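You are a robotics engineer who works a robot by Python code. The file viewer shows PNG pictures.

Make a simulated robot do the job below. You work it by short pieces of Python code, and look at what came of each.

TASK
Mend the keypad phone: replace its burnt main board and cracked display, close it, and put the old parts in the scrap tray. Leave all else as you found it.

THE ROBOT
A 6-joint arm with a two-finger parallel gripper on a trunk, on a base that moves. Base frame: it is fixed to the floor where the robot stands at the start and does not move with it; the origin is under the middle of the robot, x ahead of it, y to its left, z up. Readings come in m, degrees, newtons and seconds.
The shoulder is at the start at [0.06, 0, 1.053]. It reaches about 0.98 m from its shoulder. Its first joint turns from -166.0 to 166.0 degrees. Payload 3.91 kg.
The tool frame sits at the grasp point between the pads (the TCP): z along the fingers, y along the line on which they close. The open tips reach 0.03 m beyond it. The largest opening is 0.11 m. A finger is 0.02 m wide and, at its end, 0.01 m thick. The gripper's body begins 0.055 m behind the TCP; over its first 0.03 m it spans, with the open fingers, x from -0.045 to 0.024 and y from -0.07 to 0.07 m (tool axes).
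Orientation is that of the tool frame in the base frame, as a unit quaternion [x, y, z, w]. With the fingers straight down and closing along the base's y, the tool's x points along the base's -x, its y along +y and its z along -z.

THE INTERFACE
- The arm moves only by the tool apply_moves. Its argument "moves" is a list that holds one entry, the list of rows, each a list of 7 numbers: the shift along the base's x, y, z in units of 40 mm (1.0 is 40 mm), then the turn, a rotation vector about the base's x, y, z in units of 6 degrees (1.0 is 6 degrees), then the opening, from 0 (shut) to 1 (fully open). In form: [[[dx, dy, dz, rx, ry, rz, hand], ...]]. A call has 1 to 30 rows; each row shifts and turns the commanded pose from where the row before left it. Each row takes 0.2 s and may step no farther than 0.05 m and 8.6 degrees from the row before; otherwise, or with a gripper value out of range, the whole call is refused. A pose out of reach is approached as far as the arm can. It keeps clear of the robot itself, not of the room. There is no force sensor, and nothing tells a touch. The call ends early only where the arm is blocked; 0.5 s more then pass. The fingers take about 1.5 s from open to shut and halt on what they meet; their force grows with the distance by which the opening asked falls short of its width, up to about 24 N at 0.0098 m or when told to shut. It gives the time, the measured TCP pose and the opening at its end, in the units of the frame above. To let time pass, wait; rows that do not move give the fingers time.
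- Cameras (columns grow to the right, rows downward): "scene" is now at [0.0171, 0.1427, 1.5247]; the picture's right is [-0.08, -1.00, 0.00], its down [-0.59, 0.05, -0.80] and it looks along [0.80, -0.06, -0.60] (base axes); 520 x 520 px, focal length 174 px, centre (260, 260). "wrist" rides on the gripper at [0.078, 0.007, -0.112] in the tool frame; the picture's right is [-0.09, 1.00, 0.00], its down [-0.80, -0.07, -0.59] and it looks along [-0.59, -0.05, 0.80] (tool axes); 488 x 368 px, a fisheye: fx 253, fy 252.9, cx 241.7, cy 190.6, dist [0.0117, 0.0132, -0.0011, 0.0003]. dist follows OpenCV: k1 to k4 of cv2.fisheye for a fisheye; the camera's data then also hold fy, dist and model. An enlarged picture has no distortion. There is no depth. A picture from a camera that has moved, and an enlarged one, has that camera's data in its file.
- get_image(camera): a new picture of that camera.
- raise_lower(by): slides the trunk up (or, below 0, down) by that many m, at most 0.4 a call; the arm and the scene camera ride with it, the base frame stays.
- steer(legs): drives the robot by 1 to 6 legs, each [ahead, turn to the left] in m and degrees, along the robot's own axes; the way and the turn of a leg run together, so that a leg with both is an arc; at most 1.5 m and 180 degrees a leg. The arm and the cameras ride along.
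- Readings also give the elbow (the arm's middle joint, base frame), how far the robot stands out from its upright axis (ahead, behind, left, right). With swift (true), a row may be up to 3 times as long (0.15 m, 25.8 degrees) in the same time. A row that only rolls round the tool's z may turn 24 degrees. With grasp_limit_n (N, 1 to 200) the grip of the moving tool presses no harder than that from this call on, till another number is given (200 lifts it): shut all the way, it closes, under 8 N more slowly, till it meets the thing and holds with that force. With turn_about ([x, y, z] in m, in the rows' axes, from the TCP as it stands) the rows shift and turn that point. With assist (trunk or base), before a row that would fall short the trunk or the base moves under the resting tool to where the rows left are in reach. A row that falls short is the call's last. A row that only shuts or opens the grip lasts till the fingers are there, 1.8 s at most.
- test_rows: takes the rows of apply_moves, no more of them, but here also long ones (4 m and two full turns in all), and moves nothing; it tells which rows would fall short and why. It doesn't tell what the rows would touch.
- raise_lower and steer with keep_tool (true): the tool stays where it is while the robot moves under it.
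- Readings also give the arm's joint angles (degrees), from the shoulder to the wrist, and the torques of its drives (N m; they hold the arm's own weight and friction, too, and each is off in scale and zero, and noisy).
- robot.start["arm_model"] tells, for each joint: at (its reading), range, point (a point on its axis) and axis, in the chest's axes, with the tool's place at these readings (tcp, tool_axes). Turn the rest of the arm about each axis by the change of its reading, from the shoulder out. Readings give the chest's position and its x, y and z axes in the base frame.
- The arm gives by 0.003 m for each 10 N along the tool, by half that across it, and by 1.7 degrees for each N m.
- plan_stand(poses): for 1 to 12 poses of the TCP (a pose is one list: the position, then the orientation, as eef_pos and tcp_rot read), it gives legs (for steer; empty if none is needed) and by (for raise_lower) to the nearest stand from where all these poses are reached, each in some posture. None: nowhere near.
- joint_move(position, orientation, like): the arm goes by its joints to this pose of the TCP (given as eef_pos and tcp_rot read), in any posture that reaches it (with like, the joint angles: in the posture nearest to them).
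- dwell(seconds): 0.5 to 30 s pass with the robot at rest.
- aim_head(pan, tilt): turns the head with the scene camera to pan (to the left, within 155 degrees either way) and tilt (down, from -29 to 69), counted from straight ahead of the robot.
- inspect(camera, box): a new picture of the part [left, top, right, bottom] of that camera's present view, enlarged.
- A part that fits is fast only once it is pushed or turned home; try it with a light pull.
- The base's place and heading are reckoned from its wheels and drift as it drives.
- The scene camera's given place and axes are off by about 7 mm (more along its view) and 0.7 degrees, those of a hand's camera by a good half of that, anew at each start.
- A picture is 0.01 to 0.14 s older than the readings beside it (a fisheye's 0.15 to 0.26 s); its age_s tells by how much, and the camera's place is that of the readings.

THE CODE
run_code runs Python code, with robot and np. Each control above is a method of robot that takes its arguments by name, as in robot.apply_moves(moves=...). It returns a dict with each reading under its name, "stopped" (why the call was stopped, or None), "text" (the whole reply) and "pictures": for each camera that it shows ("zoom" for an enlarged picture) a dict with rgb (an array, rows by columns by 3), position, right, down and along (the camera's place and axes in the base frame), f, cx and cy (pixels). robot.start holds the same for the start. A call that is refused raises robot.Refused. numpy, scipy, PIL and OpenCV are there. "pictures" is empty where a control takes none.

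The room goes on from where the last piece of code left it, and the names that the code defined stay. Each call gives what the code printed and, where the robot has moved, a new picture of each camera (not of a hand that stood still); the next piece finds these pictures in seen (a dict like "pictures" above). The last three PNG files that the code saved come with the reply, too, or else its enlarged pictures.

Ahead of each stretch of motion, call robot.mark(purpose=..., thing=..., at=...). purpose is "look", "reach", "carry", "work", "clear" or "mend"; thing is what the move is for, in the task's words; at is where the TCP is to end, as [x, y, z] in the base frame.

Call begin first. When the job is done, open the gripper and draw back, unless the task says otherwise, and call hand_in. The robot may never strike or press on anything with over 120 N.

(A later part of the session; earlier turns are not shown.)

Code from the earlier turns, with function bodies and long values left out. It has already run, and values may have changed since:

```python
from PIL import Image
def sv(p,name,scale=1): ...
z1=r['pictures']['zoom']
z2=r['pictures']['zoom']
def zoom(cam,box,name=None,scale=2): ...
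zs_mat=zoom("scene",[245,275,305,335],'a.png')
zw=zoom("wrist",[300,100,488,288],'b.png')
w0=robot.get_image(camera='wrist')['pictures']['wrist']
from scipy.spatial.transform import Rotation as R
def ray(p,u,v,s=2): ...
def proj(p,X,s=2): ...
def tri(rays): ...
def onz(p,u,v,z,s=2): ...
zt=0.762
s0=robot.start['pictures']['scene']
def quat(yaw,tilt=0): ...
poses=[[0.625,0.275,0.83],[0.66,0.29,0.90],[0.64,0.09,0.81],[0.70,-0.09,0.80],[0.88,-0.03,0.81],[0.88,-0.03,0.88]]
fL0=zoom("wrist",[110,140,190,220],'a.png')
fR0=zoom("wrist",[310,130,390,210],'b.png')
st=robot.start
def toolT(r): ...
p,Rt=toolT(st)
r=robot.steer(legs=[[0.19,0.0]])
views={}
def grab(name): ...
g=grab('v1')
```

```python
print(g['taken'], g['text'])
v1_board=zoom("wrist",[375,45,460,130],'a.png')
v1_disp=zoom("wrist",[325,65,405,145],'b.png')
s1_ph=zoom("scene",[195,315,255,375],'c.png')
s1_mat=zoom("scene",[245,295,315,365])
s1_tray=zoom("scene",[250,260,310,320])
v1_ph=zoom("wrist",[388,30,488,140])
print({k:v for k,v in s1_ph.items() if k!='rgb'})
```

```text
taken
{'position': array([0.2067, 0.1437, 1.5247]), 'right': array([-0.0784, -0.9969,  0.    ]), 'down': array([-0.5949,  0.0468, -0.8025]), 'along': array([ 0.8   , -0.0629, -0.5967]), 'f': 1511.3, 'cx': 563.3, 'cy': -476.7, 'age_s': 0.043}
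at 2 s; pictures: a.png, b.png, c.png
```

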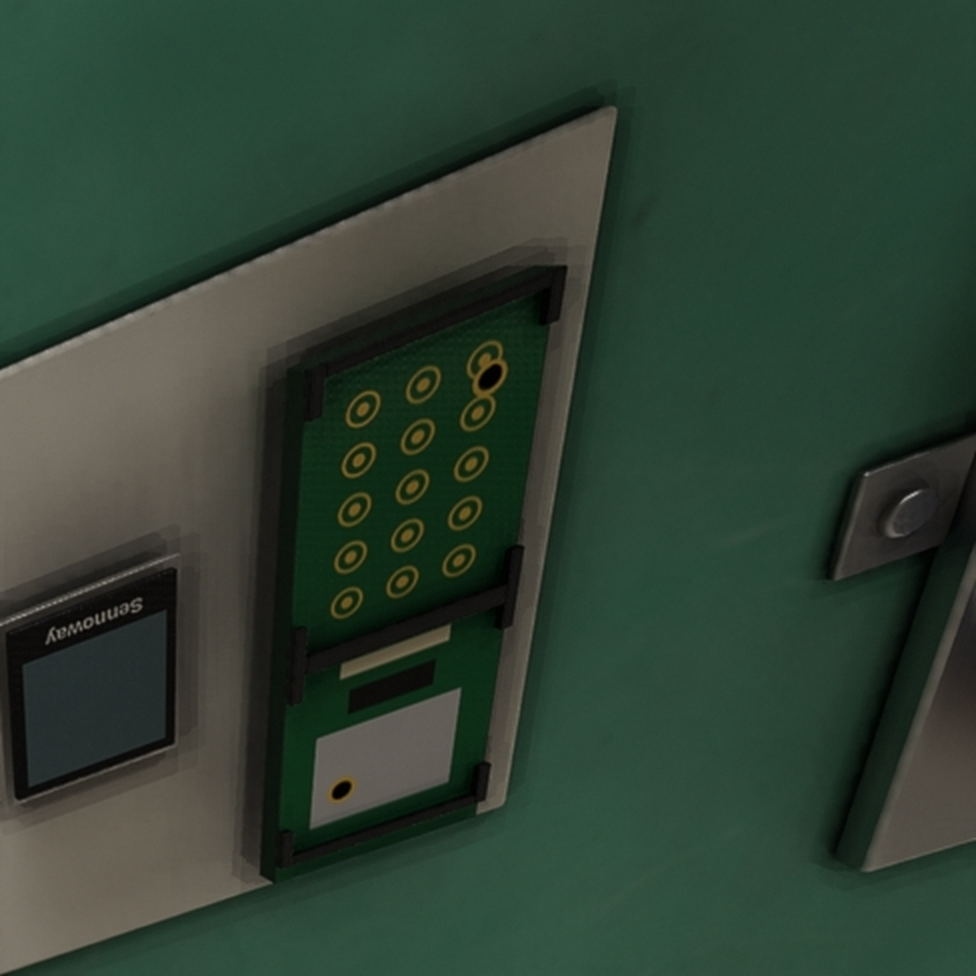

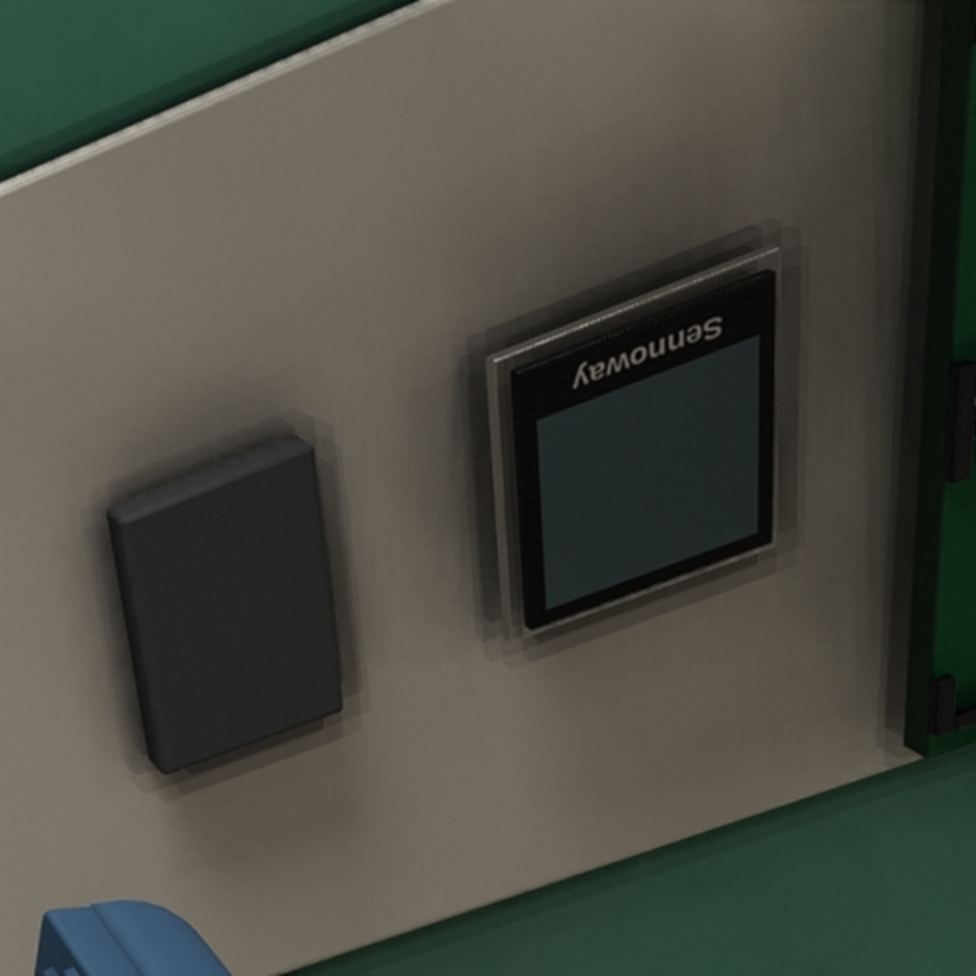

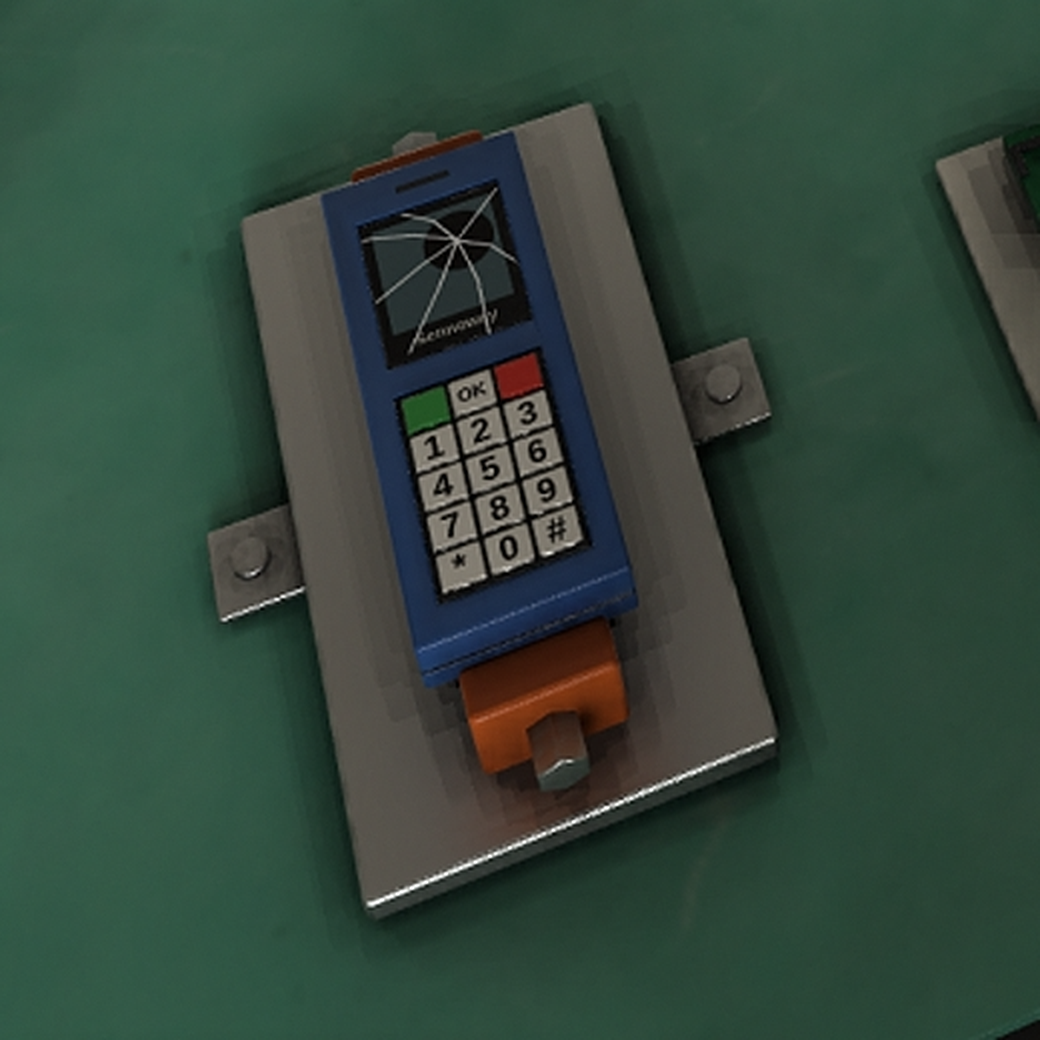

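```python
class S: pass
C=S(); C.p=np.array([0.6573,-0.162,0.9947]); C.R=R.from_quat([0,1,0,0]); C.w=0.11
def rot(yaw,tilt=0,roll=0):
    return R.from_euler('z',yaw,degrees=True)*R.from_euler('y',tilt,degrees=True)*R.from_euler('x',roll,degrees=True)*R.from_quat([0,1,0,0])
log=[]
def send(P,Rs,W,**kw):
    rows=[];p=C.p.copy();Rr=C.R
    for q,Q,w in zip(P,Rs,W):
        rows.append([float(x) for x in list((np.array(q)-p)/0.04)+list(np.degrees((Q*Rr.inv()).as_rotvec())/6)+[min(1,max(0,w/0.11))]])
        p=np.array(q,float);Rr=Q
    r=robot.apply_moves(moves=[rows],**kw)
    C.p=p;C.R=Rr;C.w=W[-1];C.r=r
    log.append((C.p.copy(),C.R,C.w,{k:v for k,v in r.items() if k not in('pictures','text')}))
    e=(R.from_quat(r['tcp_rot'])*C.R.inv()).as_rotvec()
    print('t',r['time_s'],'stopped',r['stopped'],'cmd',C.p,'err mm',np.round((np.array(r['eef_pos'])-C.p)*1000,1),'rot err',np.round(np.degrees(e),2),'w',r['width'],'tq',r['joint torques'],'chest',r['chest position'])
    return r
def path(wps,Rend=None,w=None,v=0.04,blend=0.03,wspan=(0,1),rspan=(0,1),nmin=2):
    # smooth path through way points, corners rounded, eased speed
    pts=[C.p.copy()]+[np.array(q,float) for q in wps]
    dense=[pts[0]]
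    for i in range(1,len(pts)-1):
        a,b,c=pts[i-1],pts[i],pts[i+1]
        la,lc=np.linalg.norm(b-a),np.linalg.norm(c-b)
        ba=min(blend,la*0.5); bc=min(blend,lc*0.5)
        s=b+(a-b)/la*ba; e=b+(c-b)/lc*bc
        for t in np.linspace(0,1,20): dense.append((1-t)**2*s+2*t*(1-t)*b+t*t*e)
    dense.append(pts[-1]); dense=np.array(dense)
    L=np.r_[0,np.cumsum(np.linalg.norm(np.diff(dense,axis=0),axis=1))]
    Rend=C.R if Rend is None else Rend; w=C.w if w is None else w
    rv=(Rend*C.R.inv()).as_rotvec()
    n=int(max(nmin,np.ceil(L[-1]/v*1.35),np.ceil(np.degrees(np.linalg.norm(rv))/6*1.35/(rspan[1]-rspan[0]))))
    n=min(n,30)
    t=np.arange(1,n+1)/n; a=0.25
    s=np.where(t<a,t*t/(2*a),np.where(t>1-a,1-a-(1-t)**2/(2*a),t-a/2))/(1-a)
    P=[np.array([np.interp(x*L[-1],L,dense[:,k]) for k in range(3)]) for x in s]
    f=lambda x,sp: float(np.clip((x-sp[0])/(sp[1]-sp[0]),0,1))
    Rs=[R.from_rotvec(rv*f(x,rspan))*C.R for x in s]
    W=[C.w+(w-C.w)*f(x,wspan) for x in s]
    return P,Rs,W
def go(wps,Rend=None,w=None,kw={},**k):
    return send(*path(wps,Rend,w,**k),**kw)
def grab(name):
    g=robot.get_image(camera='wrist')
    views[name]=dict(r=log[-1][3] if log else None,w=g['pictures']['wrist'],p=C.p.copy(),R=C.R)
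    w=g['pictures']['wrist']; Rm=C.R.as_matrix()
    print('cam in cmd tool',Rm.T@(w['position']-C.p),Rm.T@w['right'],Rm.T@w['along'])
    return w
views['v1'].update(p=C.p.copy(),R=C.R)
robot.mark(purpose="reach",thing="keypad phone's front cover",at=[0.625,0.275,0.89])
go([[0.64,0.10,0.925]],rot(11),0.09)
w=grab('v2')
```

```text
t 4.8 stopped None cmd [0.64  0.1   0.925] err mm [-1.2  2.2  0.4] rot err [ 0.11  0.01 -0.22] w 0.0902 tq [1.09, -13.06, -0.02, -6.65, -0.31, -0.19, 0.1] chest [0.1891, 0.0009, 1.053]
cam in cmd tool [ 0.0785  0.009  -0.1117] [-0.0926  0.9957 -0.0007] [-0.5919 -0.0545  0.8042]
at 5 s; pictures: scene, wrist
```

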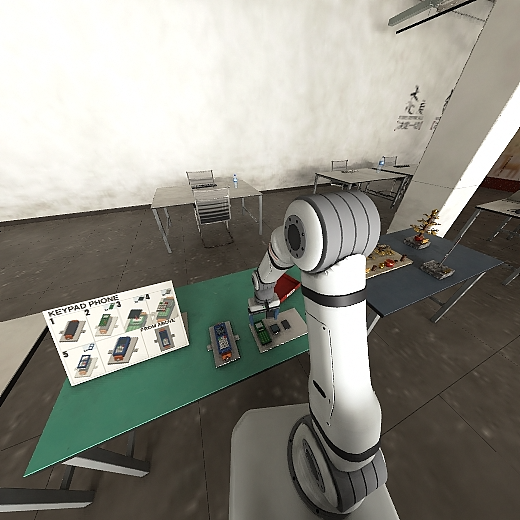

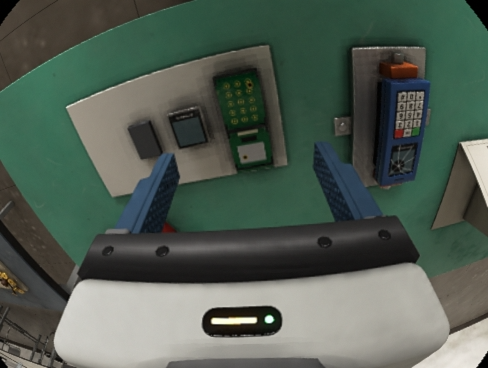

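```python
v2_ph=zoom("wrist",[335,45,475,195],'a.png')
v2_board=zoom("wrist",[190,62,302,174],'b.png')
v2_disp=zoom("wrist",[122,90,212,180],'c.png')
v2_fL=zoom("wrist",[125,140,205,220])
v2_fR=zoom("wrist",[290,130,370,210])
v2_phN=zoom("wrist",[360,45,440,125])
v2_phF=zoom("wrist",[355,115,435,195])
```

```text
at 5 s; pictures: a.png, b.png, c.png
```

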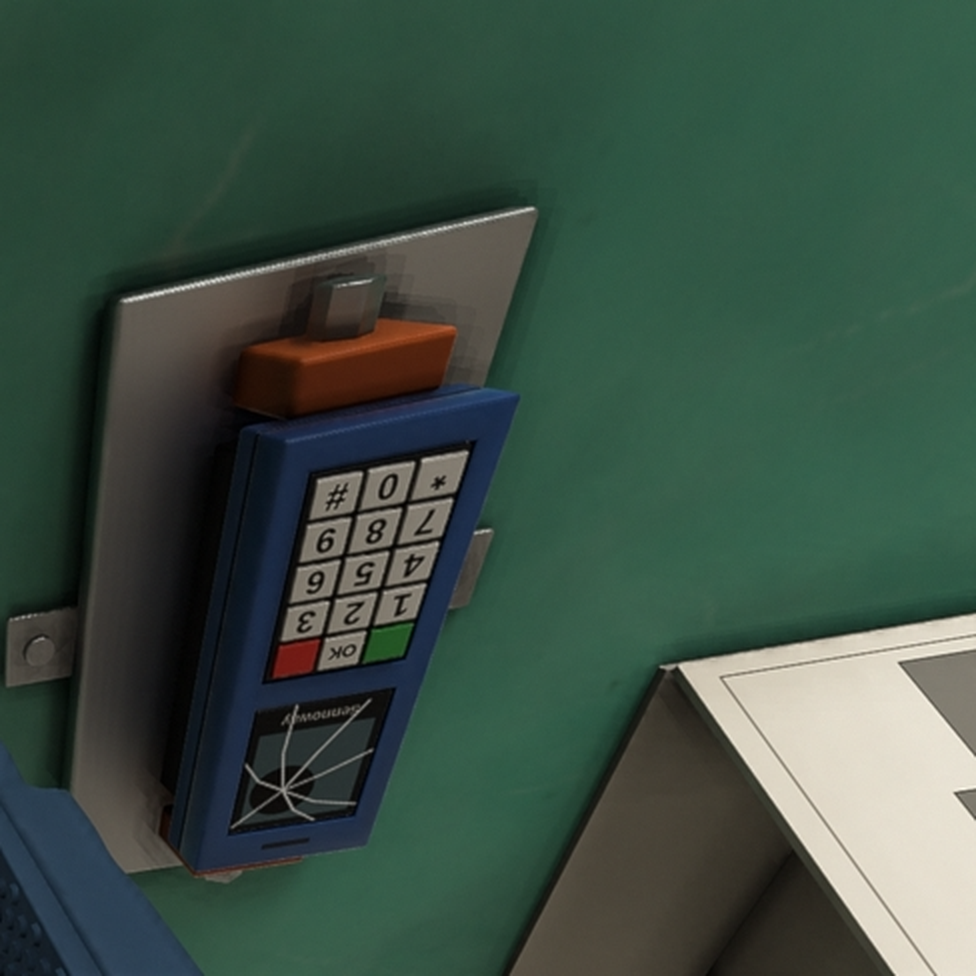

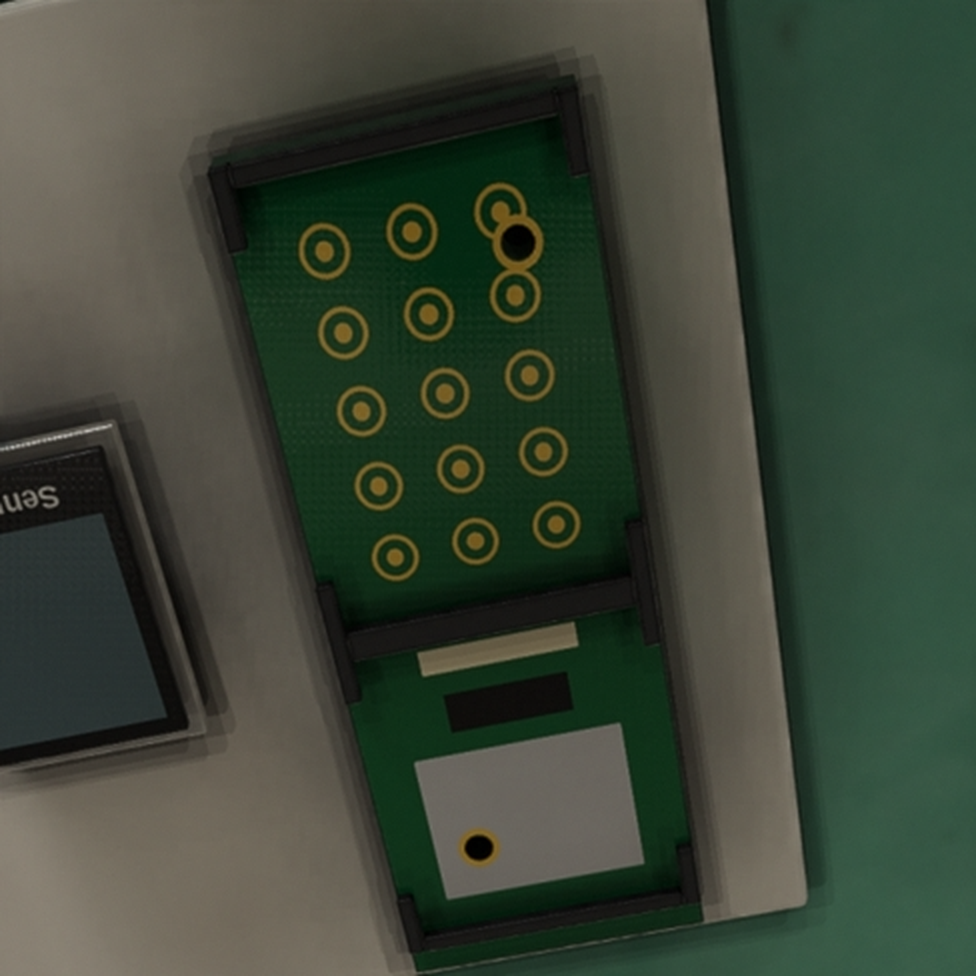

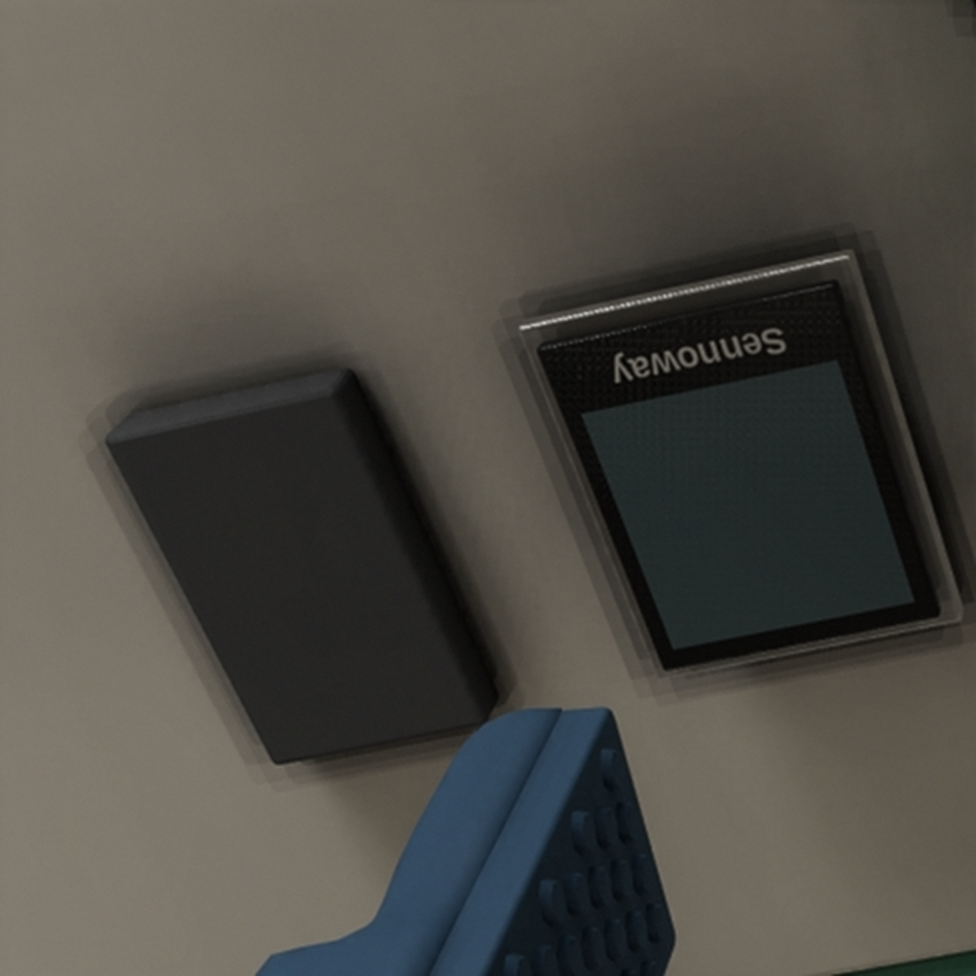

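```python
sv(v2_phN,'a.png',2); sv(v2_phF,'b.png',2)
im=np.hstack([v2_fL['rgb'],v2_fR['rgb']]); Image.fromarray(im).resize((1952,976),Image.LANCZOS).save('c.png')
```

```text
at 5 s; pictures: a.png, b.png, c.png
```

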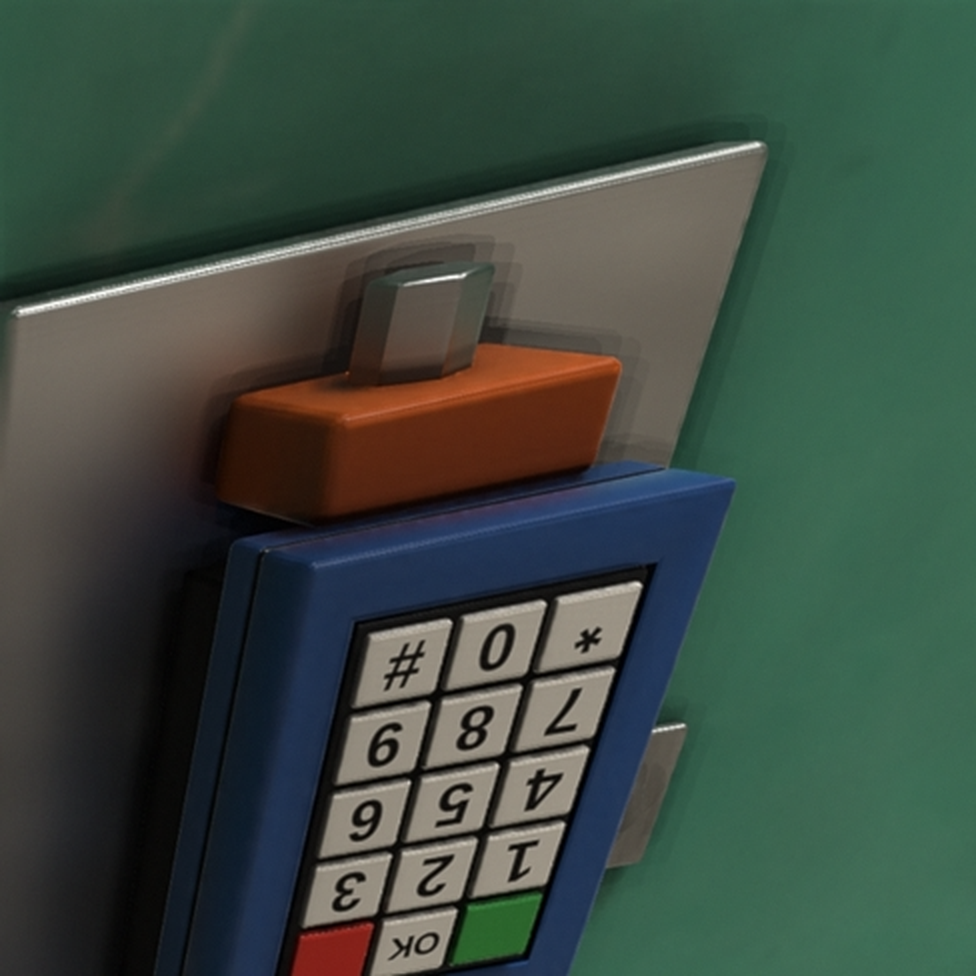

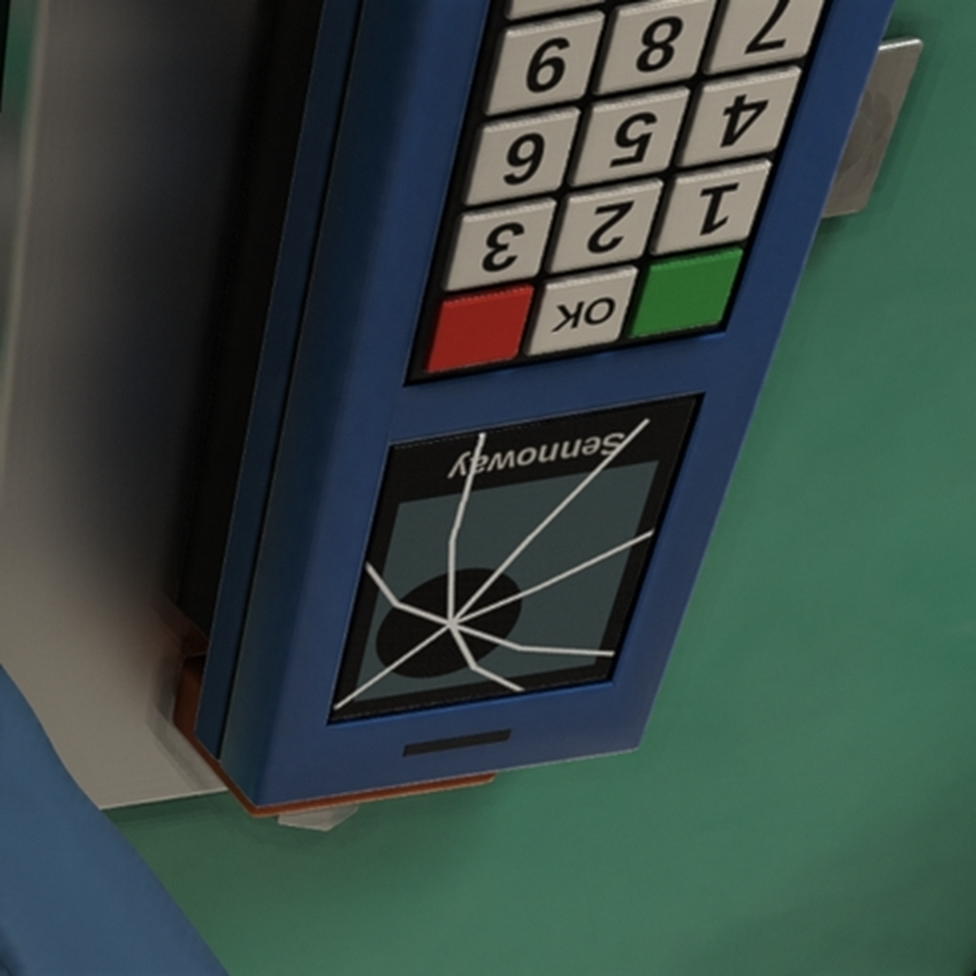

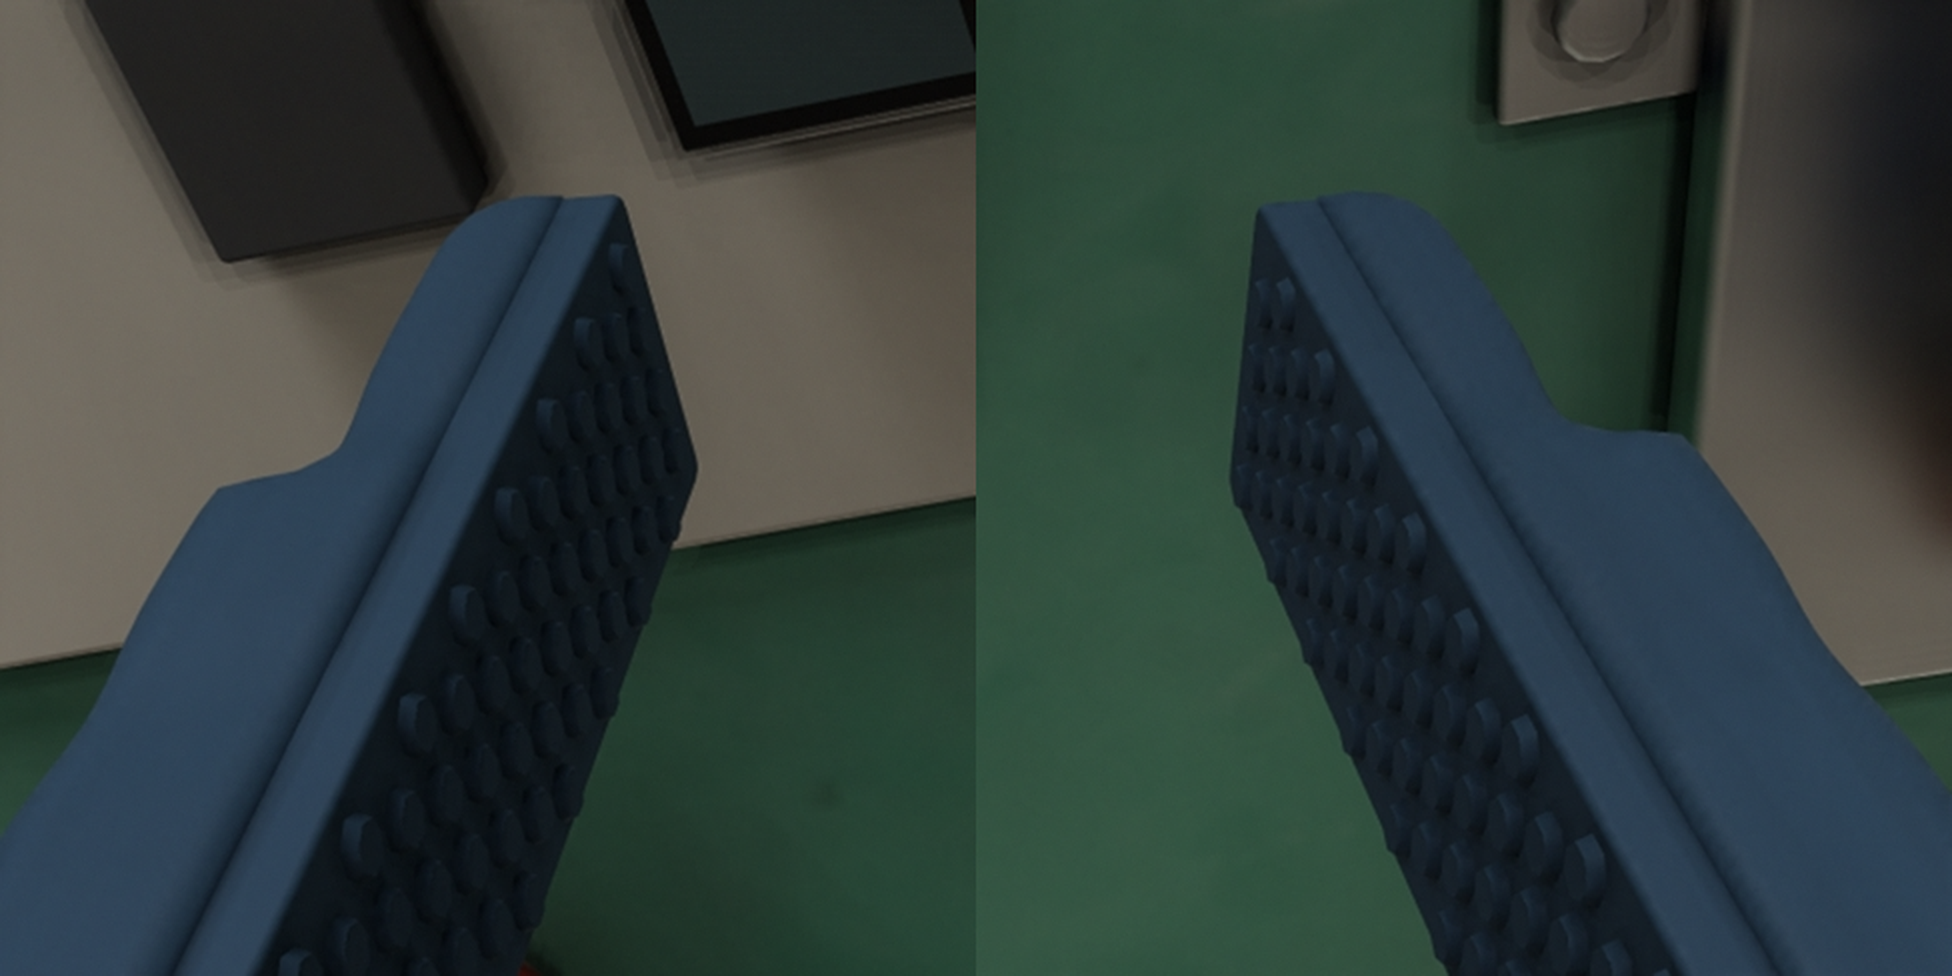

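```python
from scipy.optimize import least_squares
from scipy.sparse import lil_matrix
views['v0']=dict(r=robot.start,w=w0,p=np.array([0.4678,-0.1630,0.9946]),R=R.from_quat([0,1,0,0]))
cam_t0=np.array([0.078,0.007,-0.112])
cam_R0=np.array([[-0.0857,0.9963,0],[-0.8012,-0.0689,-0.5945],[-0.5923,-0.051,0.8041]]).T
cam_R0=R.from_matrix(cam_R0).as_matrix()
def nxy(p,u,v,s=2):
    return np.array([(u/s-p['cx'])/p['f'],(v/s-p['cy'])/p['f']])
OBS=[];FOBS=[]
def ob(view,pic,d,sig=1.5):
    for n,(u,v) in d.items(): OBS.append((view,n,nxy(pic,u,v),pic['f']*2/sig))
def fob(width,pic,d,sig=2.):
    for n,(u,v) in d.items(): FOBS.append((width,n,nxy(pic,u,v),pic['f']*2/sig))
fob(0.1102,fL0,dict(LN=(632,222),LF=(719,484)));fob(0.1102,fR0,dict(RN=(221,217),RF=(183,484)))
fob(0.0902,v2_fL,dict(LN=(621,194),LF=(698,468)));fob(0.0902,v2_fR,dict(RN=(1257-976,205),RF=(1229-976,485)))
ob('v0',zw,dict(plNR=(627,266),plNL=(898,189),plFR=(569,549),phNL=(913,312),phNR=(770,351),phFR=(693,550),phFL=(809,526),matNL=(419,308),hN=(376,401),crack=(756,502)))
ob('v0',fR0,dict(p00=(945,534),p10=(947,583),p20=(948,631),p30=(950,678),p40=(951,724),blkNR=(149,834),blkNL=(319,783),blkFL=(357,964)),2)
pads1={'p00':(363,409),'p01':(423,384),'p10':(359,460),'p11':(417,436),'p12':(477,413),'p20':(354,509),'p21':(412,487),'p22':(471,464),'p30':(350,556),'p31':(407,535),'p32':(464,513),'p40':(346,602),'p41':(402,582),'p42':(458,560),'hN':(490,376),'hF':(342,790),'matNL':(616,108),'matFL':(504,806),'plFR':(866,870),'shNR':(317,739),'shNL':(461,688),'shFL':(450,780),'shFR':(310,829)}
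ob('v1',v1_board,pads1)
ob('v1',v1_disp,dict(dNR=(537,421),dNL=(760,335),dFL=(757,533),dFR=(546,609),blkNR=(120,520),blkNL=(313,446),blkFL=(343,710),blkFR=(165,773)),2)
pads2={'p00':(324,251),'p01':(412,231),'p10':(343,333),'p11':(429,314),'p12':(515,295),'p20':(361,411),'p21':(445,393),'p22':(529,375),'p30':(379,486),'p31':(461,469),'p32':(543,452),'p40':(395,557),'p41':(476,541),'p42':(556,524),'hN':(518,241),'hF':(479,847),'matFL':(806,905),'shNR':(415,762),'shNL':(620,723),'shFL':(644,863),'shFR':(447,899)}
ob('v2',v2_board,pads2)
ob('v2',v2_disp,dict(dNR=(582,414),dNL=(837,361),dFL=(914,601),dFR=(673,649),blkNR=(106,440),blkNL=(338,393),blkFL=(486,720),blkFR=(274,764)),2)
ob('v2',v2_phN,dict(plNR=(14,315),plNL=(766,146),phNR=(315,565),phNL=(736,480)),3)
ob('v2',v2_phF,dict(phFR=(257,808),phFL=(638,749),crack=(452,623)),3)
LEVEL=[['phNL','phNR','phFL','phFR'],['plNR','plNL','plFR'],list(k for k in pads2 if k[0] in 'phs'),['dNR','dNL','dFL','dFR'],['matNL','matFL'],['blkNR','blkNL','blkFL','blkFR']]
def campose(view,cal,dv=np.zeros(6)):
    V=views[view]
    Rt=R.from_rotvec(dv[3:]).as_matrix()@V['R'].as_matrix(); pt=V['p']+dv[:3]
    return pt+Rt@(cam_t0+cal[:3]), Rt@R.from_rotvec(cal[3:6]).as_matrix()@cam_R0
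def BA(verbose=True):
    vs=sorted({o[0] for o in OBS}); ns=sorted({o[1] for o in OBS})
    X0=[]
    for n in ns:
        rs=[]
        for o in OBS:
            if o[1]==n:
                c,Rc=campose(o[0],np.zeros(6)); d=Rc@np.r_[o[2],1]; rs.append((c,d/np.linalg.norm(d)))
        X0.append(tri(rs)[0] if len(rs)>1 and np.linalg.norm(rs[0][0]-rs[-1][0])>0.02 else rs[0][0]+rs[0][1]*(0.79-rs[0][0][2])/rs[0][1][2])
    x0=np.r_[np.zeros(6),0.0098,0.0,np.zeros(6*len(vs)),np.ravel(X0)]
    vi=np.array([vs.index(o[0]) for o in OBS]); ni=np.array([ns.index(o[1]) for o in OBS]); xy=np.array([o[2] for o in OBS]); wt=np.array([o[3] for o in OBS])
    def res(x,parts=False):
        cal=x[:6]; hx,off=x[6:8]; dv=x[8:8+6*len(vs)].reshape(-1,6); X=x[8+6*len(vs):].reshape(-1,3)
        cp=[campose(v,cal,dv[i]) for i,v in enumerate(vs)]
        cs=np.array([c[0] for c in cp])[vi]; Rs=np.array([c[1] for c in cp])[vi]
        q=np.einsum('nij,ni->nj',Rs,X[ni]-cs); r1=(q[:,:2]/q[:,2:]-xy)*wt[:,None]
        Rc=R.from_rotvec(cal[3:6]).as_matrix()@cam_R0; r2=[]
        for wd,n,m,k in FOBS:
            Pf=np.array([hx if n[1]=='N' else -hx,(wd/2+off)*(1 if n[0]=='R' else -1),0.03]); q=Rc.T@(Pf-cam_t0-cal[:3]); r2+=list((q[:2]/q[2]-m)*k)
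        r3=list(cal[:3]/0.004)+list(cal[3:]/0.007)+[(hx-0.0098)/0.0005,off/0.001]
        for i,v in enumerate(vs):
            sg=views[v].get('sig',(0.002 if v=='v0' else 0.0007))
            r3+=list(dv[i,:3]/sg)+list(dv[i,3:]/0.003)
        for L in LEVEL:
            z=np.array([X[ns.index(n),2] for n in L if n in ns]); r3+=list((z-z.mean())/0.0002)
        if parts: return r1,np.array(r2),np.array(r3)
        return np.r_[r1.ravel(),r2,r3]
    s=least_squares(res,x0,x_scale=1e-3,loss='soft_l1',f_scale=2)
    x=s.x; r1,r2,r3=res(x,True)
    G.cal=x[:6]; G.f=x[6:8]; G.dv=dict(zip(vs,x[8:8+6*len(vs)].reshape(-1,6))); G.X=dict(zip(ns,x[8+6*len(vs):].reshape(-1,3)))
    cov=np.linalg.pinv(s.jac.T@s.jac)
    print('cal mm',G.cal[:3]*1000,'deg',np.degrees(G.cal[3:]),'finger',G.f*1000,'sd',np.sqrt(np.diag(cov))[:3]*1000,np.degrees(np.sqrt(np.diag(cov))[3:6]))
    for v in vs: print(v,np.round(G.dv[v][:3]*1000,2),np.round(np.degrees(G.dv[v][3:]),2))
    print('rms',np.sqrt((r1**2).mean()),np.sqrt((r2**2).mean()),'bad',[(o[0],o[1],np.round(e,1)) for o,e in zip(OBS,r1) if np.linalg.norm(e)>2.5])
    if verbose:
        for n in ns: print(n,G.X[n],end='; ')
G=S(); BA()
```

```text
cal mm [ 1.6954 -1.7732  0.7967] deg [0.1266 0.0361 0.0919] finger [ 9.5335 -0.1951] sd [0.7882 0.5833 1.1145] [0.1666 0.2011 0.0995]
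v0 [4.08 1.01 0.63] [-0.04 -0.01  0.04]
v1 [ 0.04 -0.26  0.29] [-0.06  0.03  0.02]
v2 [-0.4   0.13 -0.37] [ 0.17  0.03 -0.16]
rms 0.47158278962355327 0.40538693377673235 bad [('v0', 'plNR', array([3.4, 1.2]))]
blkFL [0.7123 0.0064 0.7686]; blkFR [ 0.7212 -0.0216  0.7687]; blkNL [ 0.6696 -0.007   0.7685]; blkNR [ 0.6783 -0.0353  0.7686]; crack [0.673  0.2893 0.8073]; dFL [0.6868 0.0619 0.7747]; dFR [0.6962 0.0324 0.7748]; dNL [0.6576 0.0527 0.7748]; dNR [0.667  0.0232 0.7748]; hF [0.7033 0.1093 0.7753]; hN [0.6173 0.1046 0.7753]; matFL [0.7168 0.1648 0.7602]; matNL [0.5748 0.1199 0.7602]; p00 [0.621  0.0806 0.7753]; p01 [0.6175 0.0913 0.7753]; p10 [0.6306 0.0837 0.7753]; p11 [0.6272 0.0943 0.7752]; p12 [0.6238 0.105  0.7752]; p20 [0.6402 0.0867 0.7753]; p21 [0.6369 0.0974 0.7753]; p22 [0.6334 0.1081 0.7753]; p30 [0.6499 0.0898 0.7753]; p31 [0.6465 0.1005 0.7752]; p32 [0.6432 0.1111 0.7752]; p40 [0.6595 0.0928 0.7753]; p41 [0.6562 0.1036 0.7752]; p42 [0.6527 0.1141 0.7752]; phFL [0.6898 0.3252 0.8079]; phFR [0.7044 0.2767 0.8079]; phNL [0.5684 0.2885 0.8079]; phNR [0.583  0.2406 0.8079]; plFR [0.7427 0.268  0.7613]; plNL [0.532  0.3059 0.7614]; plNR [0.5609 0.2101 0.7612]; shFL [0.7033 0.1346 0.7753]; shFR [0.7128 0.1054 0.7753]; shNL [0.681  0.1274 0.7752]; shNR [0.6902 0.0983 0.7752];
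at 5 s; pictures: none, as the robot has not moved
```

```python
def cray(view,pic,u,v,s=2):
    c,Rc=campose(view,G.cal,G.dv.get(view,np.zeros(6))); d=Rc@np.r_[nxy(pic,u,v,s),1]; return c,d/np.linalg.norm(d)
def conz(view,pic,u,v,z,s=2):
    o,d=cray(view,pic,u,v,s); return o+d*(z-o[2])/d[2]
def cproj(view,pic,X,s=2):
    c,Rc=campose(view,G.cal,G.dv.get(view,np.zeros(6))); q=(np.atleast_2d(X)-c)@Rc
    return np.c_[pic['cx']+pic['f']*q[:,0]/q[:,2],pic['cy']+pic['f']*q[:,1]/q[:,2]]*s
def zat(view,pic,u,v,xy):
    o,d=cray(view,pic,u,v); t=((np.array(xy[:2])-o[:2])@d[:2])/(d[:2]@d[:2]); return o+t*d
print([zat('v2',v2_phN,*q,G.X['phNR']) for q in [(315,565),(262,550),(232,543)]])
print([zat('v2',v2_phF,*q,G.X['phFR']) for q in [(257,808),(217,760),(196,738)]])
robot.mark(purpose="reach",thing="keypad phone's front cover",at=[0.6364,0.2828,0.865])
go([[0.6364,0.2828,0.895],[0.6364,0.2828,0.865]],rot(16.7),0.068,rspan=(0,0.8),wspan=(0,0.8))
w=grab('v3')
```

```text
[array([0.583 , 0.2405, 0.8078]), array([0.5832, 0.2405, 0.7954]), array([0.5835, 0.2405, 0.7881])]
[array([0.7046, 0.2766, 0.808 ]), array([0.7046, 0.2767, 0.7959]), array([0.7048, 0.2765, 0.7897])]
t 6.8 stopped None cmd [0.6364 0.2828 0.865 ] err mm [-2.9 -1.6  0.1] rot err [ 0.    0.   -0.15] w 0.0678 tq [1.44, -18.4, -0.8, -5.96, -0.17, -0.34, 0.01] chest [0.1891, 0.0008, 1.053]
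cam in cmd tool [ 0.0809  0.0055 -0.1119] [-0.0895  0.996   0.0013] [-0.5943 -0.0545  0.8024]
at 7 s; pictures: scene, wrist
```

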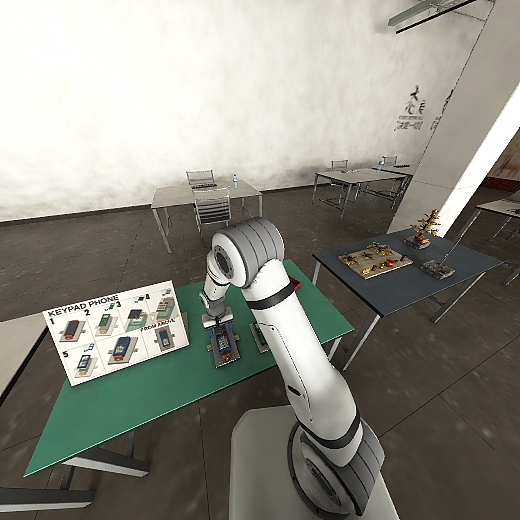

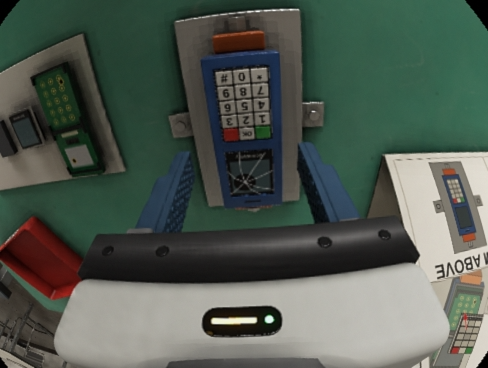

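```python
print(C.r['text'])
v3_N=zoom("wrist",[190,40,295,145],'a.png')
v3_F=zoom("wrist",[175,115,320,225],'b.png')
v3_B=zoom("wrist",[15,60,130,180],'c.png')
v3_all=zoom("wrist",[130,0,350,220])
```

```text
time_s: 6.8
eef_pos: [0.6335, 0.2812, 0.8651]
tcp_rot: [-0.144, 0.99, 0.0, 0.0]
width: 0.0678
joint angles: [-36.1, 33.4, 0.0, 115.3, -0.1, 31.3, 19.6]
joint torques: [1.44, -18.4, -0.8, -5.96, -0.17, -0.34, 0.01]
elbow: [0.4533, 0.1472, 1.368]
joints allow a turn about the tool's z of: [150.0, -190.0]
trunk travel left (down, up): [-0.478, 0.132]
robot x, y, heading: [0.1893, 0.0012, -0.2]
stands out: [0.505, 0.26, 0.341, 0.263]
chest position: [0.1891, 0.0008, 1.053]
chest axes: [[1.0, -0.0007, -0.0001], [0.0007, 1.0, -0.0001], [0.0001, 0.0001, 1.0]]
head pan, tilt: [-4.5, 36.6]
at 7 s; pictures: a.png, b.png, c.png
```

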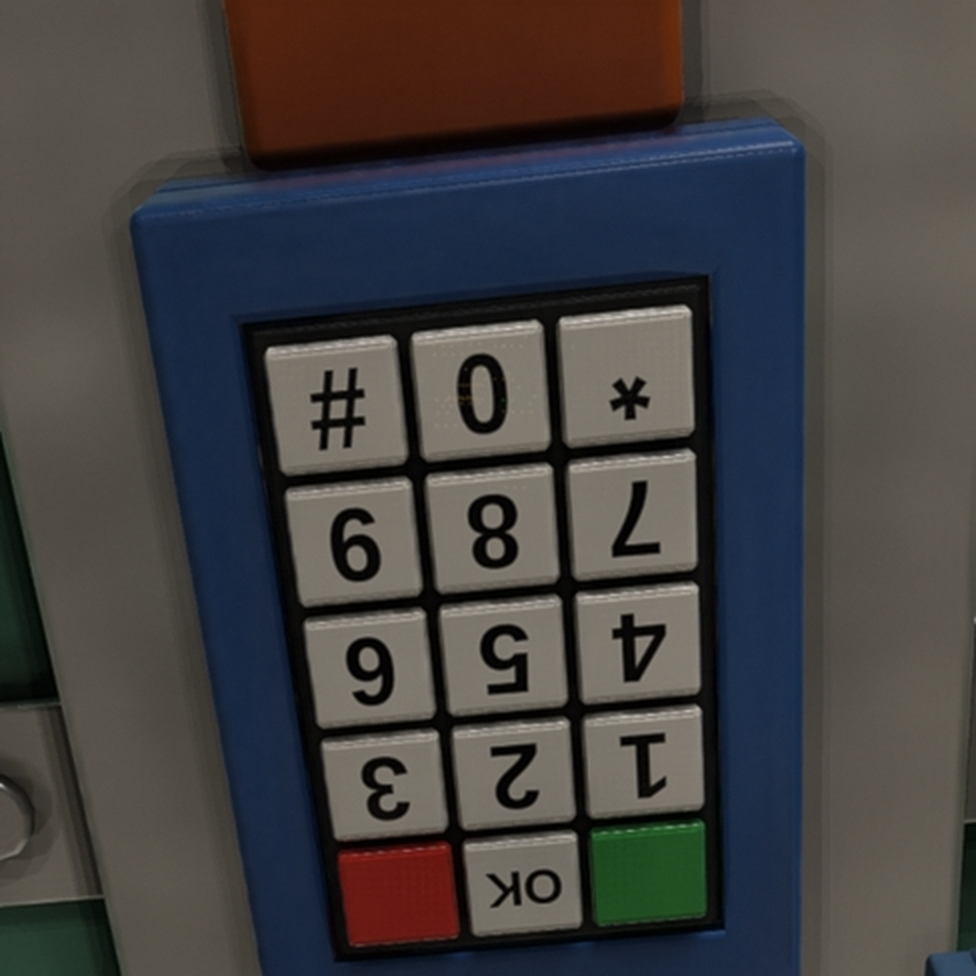

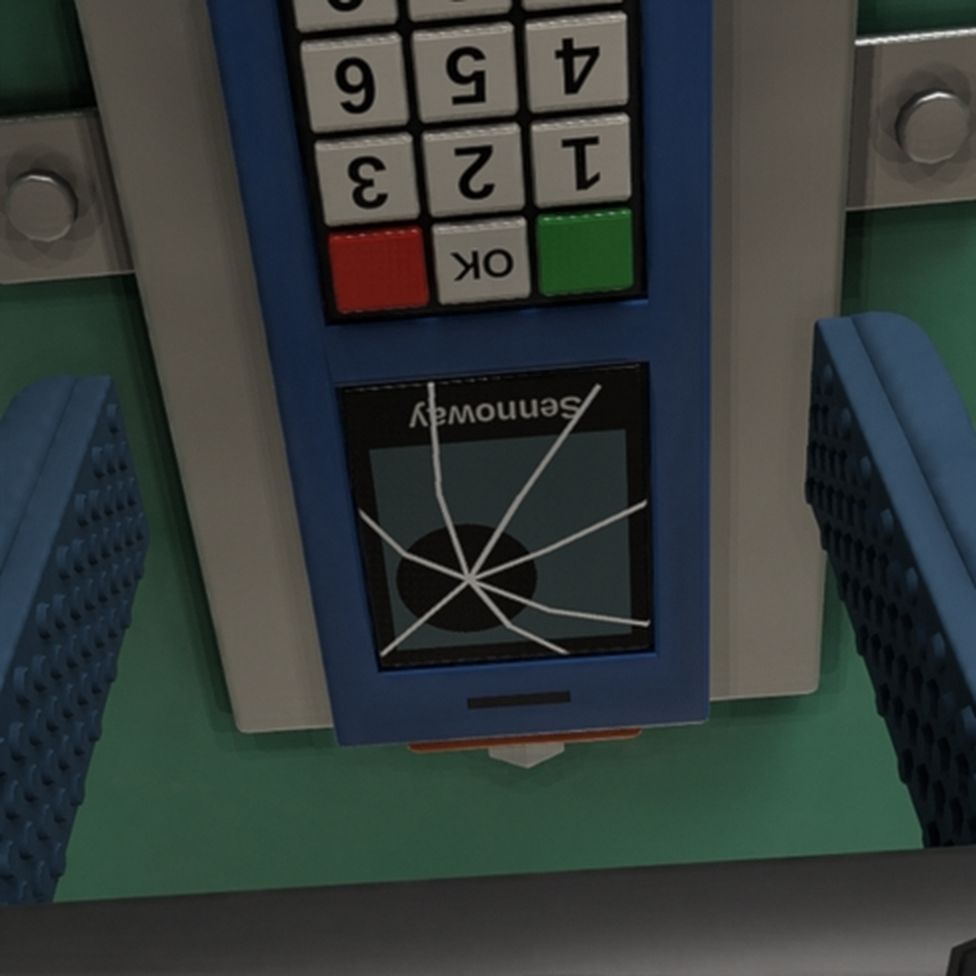

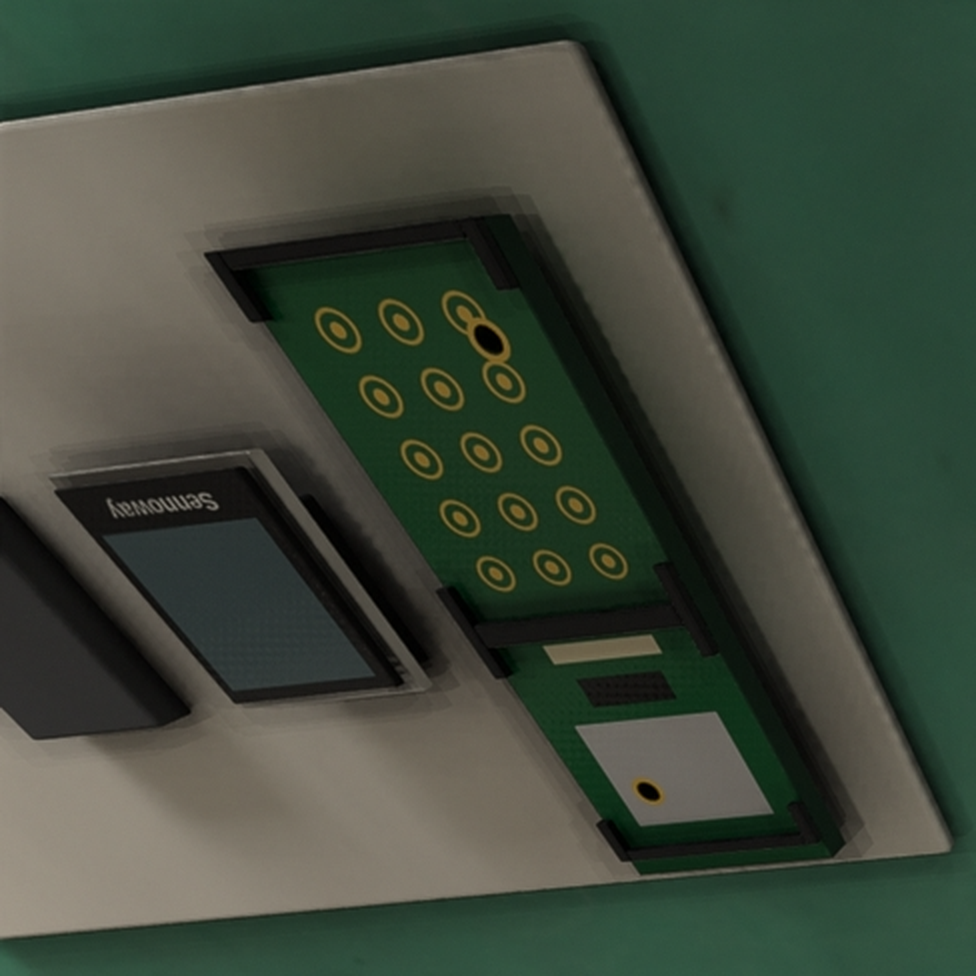

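```python
fob(0.0678,v3_F,dict(LN=(111,375),LF=(149,527),RN=(815,320),RF=(805,487)))
ob('v3',v3_N,dict(phNR=(131,215),phNL=(803,146),kNR=(238,323),kNL=(712,273),star=(629,398),hash=(338,409),k8=(494,530),k5=(505,659)),3)
ob('v3',v3_F,dict(phFR=(338,746),phFL=(709,721),crack=(470,579),plFR=(239,732),oNR=(370,449),oNL=(626,429),spR=(469,709),spL=(571,701)),2)
ob('v2',v2_phN,dict(kNR=(355,621),kNL=(658,562),star=(588,640),hash=(405,664),k8=(477,727)),2)
ob('v2',v2_phF,dict(oNR=(399,503),oNL=(658,462),spR=(402,757),spL=(508,741)),2)
ob('v3',v3_B,{'p00':(338,330),'p01':(401,323),'p10':(381,396),'p11':(442,389),'p12':(503,381),'p20':(422,459),'p21':(481,452),'p22':(541,444),'p30':(460,518),'p31':(517,511),'p32':(575,505),'p40':(496,574),'p41':(552,568),'p42':(608,561),'hN':(488,339),'hF':(648,791),'shNR':(575,725),'shNL':(719,712),'shFL':(774,813),'shFR':(642,826),'dNR':(103,535),'dNL':(258,517),'dFL':(378,677),'dFR':(233,690),'matNL':(572,42),'matFL':(950,850)})
LEVEL+=[['star','hash','k8'],['oNR','oNL','crack']]
LEVEL[0]+=['spR','spL']
for v in ('v1','v2','v3'): views[v]['sig']=0.001
BA()
def rect(a,b,c,d):  # NR NL FL FR
    a,b,c,d=[G.X[k] if isinstance(k,str) else k for k in (a,b,c,d)]
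    u=(c+d-a-b)/2; v=(b+c-a-d)/2
    return dict(c=(a+b+c+d)/4,L=round(np.linalg.norm(u),4),W=round(np.linalg.norm(v),4),yaw=round(np.degrees(np.arctan2(u[1],u[0])),2),yaw2=round(np.degrees(np.arctan2(-v[0],v[1])),2))
print(); print(rect('phNR','phNL','phFL','phFR'));print(rect('dNR','dNL','dFL','dFR'));print(rect('p00','p01','p41','p40'));print(rect('blkNR','blkNL','blkFL','blkFR'))
```

```text
cal mm [ 2.902  -1.6597 -1.0377] deg [ 0.1382 -0.0261  0.0962] finger [9.6284 0.5038] sd [0.5684 0.4741 0.823 ] [0.1346 0.1373 0.0835]
v0 [ 2.67  0.35 -0.1 ] [ 0.06  0.02 -0.04]
v1 [ 0.16 -0.85  0.31] [-0.08  0.05  0.04]
v2 [-0.33  1.2  -1.34] [ 0.26  0.04 -0.08]
v3 [-0.39 -0.33  0.91] [-0.1  -0.09 -0.05]
rms 0.5376260246574267 1.218985963894447 bad [('v0', 'plNR', array([5.4, 3.1]))]
blkFL [0.7126 0.0071 0.7677]; blkFR [ 0.7216 -0.021   0.7677]; blkNL [ 0.6696 -0.0064  0.7676]; blkNR [ 0.6784 -0.0348  0.7676]; crack [0.6724 0.2908 0.808 ]; dFL [0.6869 0.0631 0.774 ]; dFR [0.6962 0.0332 0.7741]; dNL [0.6574 0.0537 0.774 ]; dNR [0.6668 0.024  0.7741]; hF [0.7033 0.1106 0.7747]; hN [0.6168 0.1059 0.7747]; hash [0.5921 0.2595 0.8098]; k5 [0.6407 0.2842 0.7065]; k8 [0.5987 0.2737 0.8098]; kNL [0.577  0.2864 0.8083]; kNR [0.5879 0.2507 0.8084]; matFL [0.7167 0.1663 0.7598]; matNL [0.5739 0.121  0.7597]; oNL [0.6472 0.3047 0.8079]; oNR [0.6561 0.2748 0.8079]; p00 [0.6205 0.0817 0.7747]; p01 [0.6171 0.0925 0.7747]; p10 [0.6301 0.0848 0.7748]; p11 [0.6267 0.0955 0.7747]; p12 [0.6233 0.1062 0.7747]; p20 [0.6399 0.0878 0.7747]; p21 [0.6364 0.0986 0.7747]; p22 [0.633  0.1093 0.7747]; p30 [0.6495 0.091  0.7747]; p31 [0.6461 0.1017 0.7747]; p32 [0.6427 0.1124 0.7747]; p40 [0.6593 0.094  0.7747]; p41 [0.6559 0.1048 0.7747]; p42 [0.6524 0.1155 0.7747]; phFL [0.6893 0.328  0.8079]; phFR [0.7041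 0.2787 0.808 ]; phNL [0.5674 0.2908 0.8079]; phNR [0.5821 0.2419 0.8081]; plFR [0.7409 0.2651 0.7651]; plNL [0.5309 0.3047 0.765 ]; plNR [0.5598 0.21   0.7649]; shFL [0.7033 0.1361 0.7747]; shFR [0.7129 0.1068 0.7746]; shNL [0.6809 0.129  0.7746]; shNR [0.69   0.0996 0.7747]; spL [0.6896 0.3086 0.808 ]; spR [0.6938 0.2952 0.808 ]; star [0.5867 0.2821 0.8097]; 
{'c': array([0.6357, 0.2848, 0.808 ]), 'L': np.float64(0.1274), 'W': np.float64(0.0512), 'yaw': np.float64(16.89), 'yaw2': np.float64(16.7)}
{'c': array([0.6768, 0.0435, 0.774 ]), 'L': np.float64(0.0309), 'W': np.float64(0.0313), 'yaw': np.float64(17.49), 'yaw2': np.float64(17.42)}
{'c': array([0.6382, 0.0932, 0.7747]), 'L': np.float64(0.0407), 'W': np.float64(0.0113), 'yaw': np.float64(17.63), 'yaw2': np.float64(17.57)}
{'c': array([ 0.6955, -0.0138,  0.7677]), 'L': np.float64(0.0452), 'W': np.float64(0.0297), 'yaw': np.float64(17.55), 'yaw2': np.float64(17.42)}
at 7 s; pictures: none, as the robot has not moved
```

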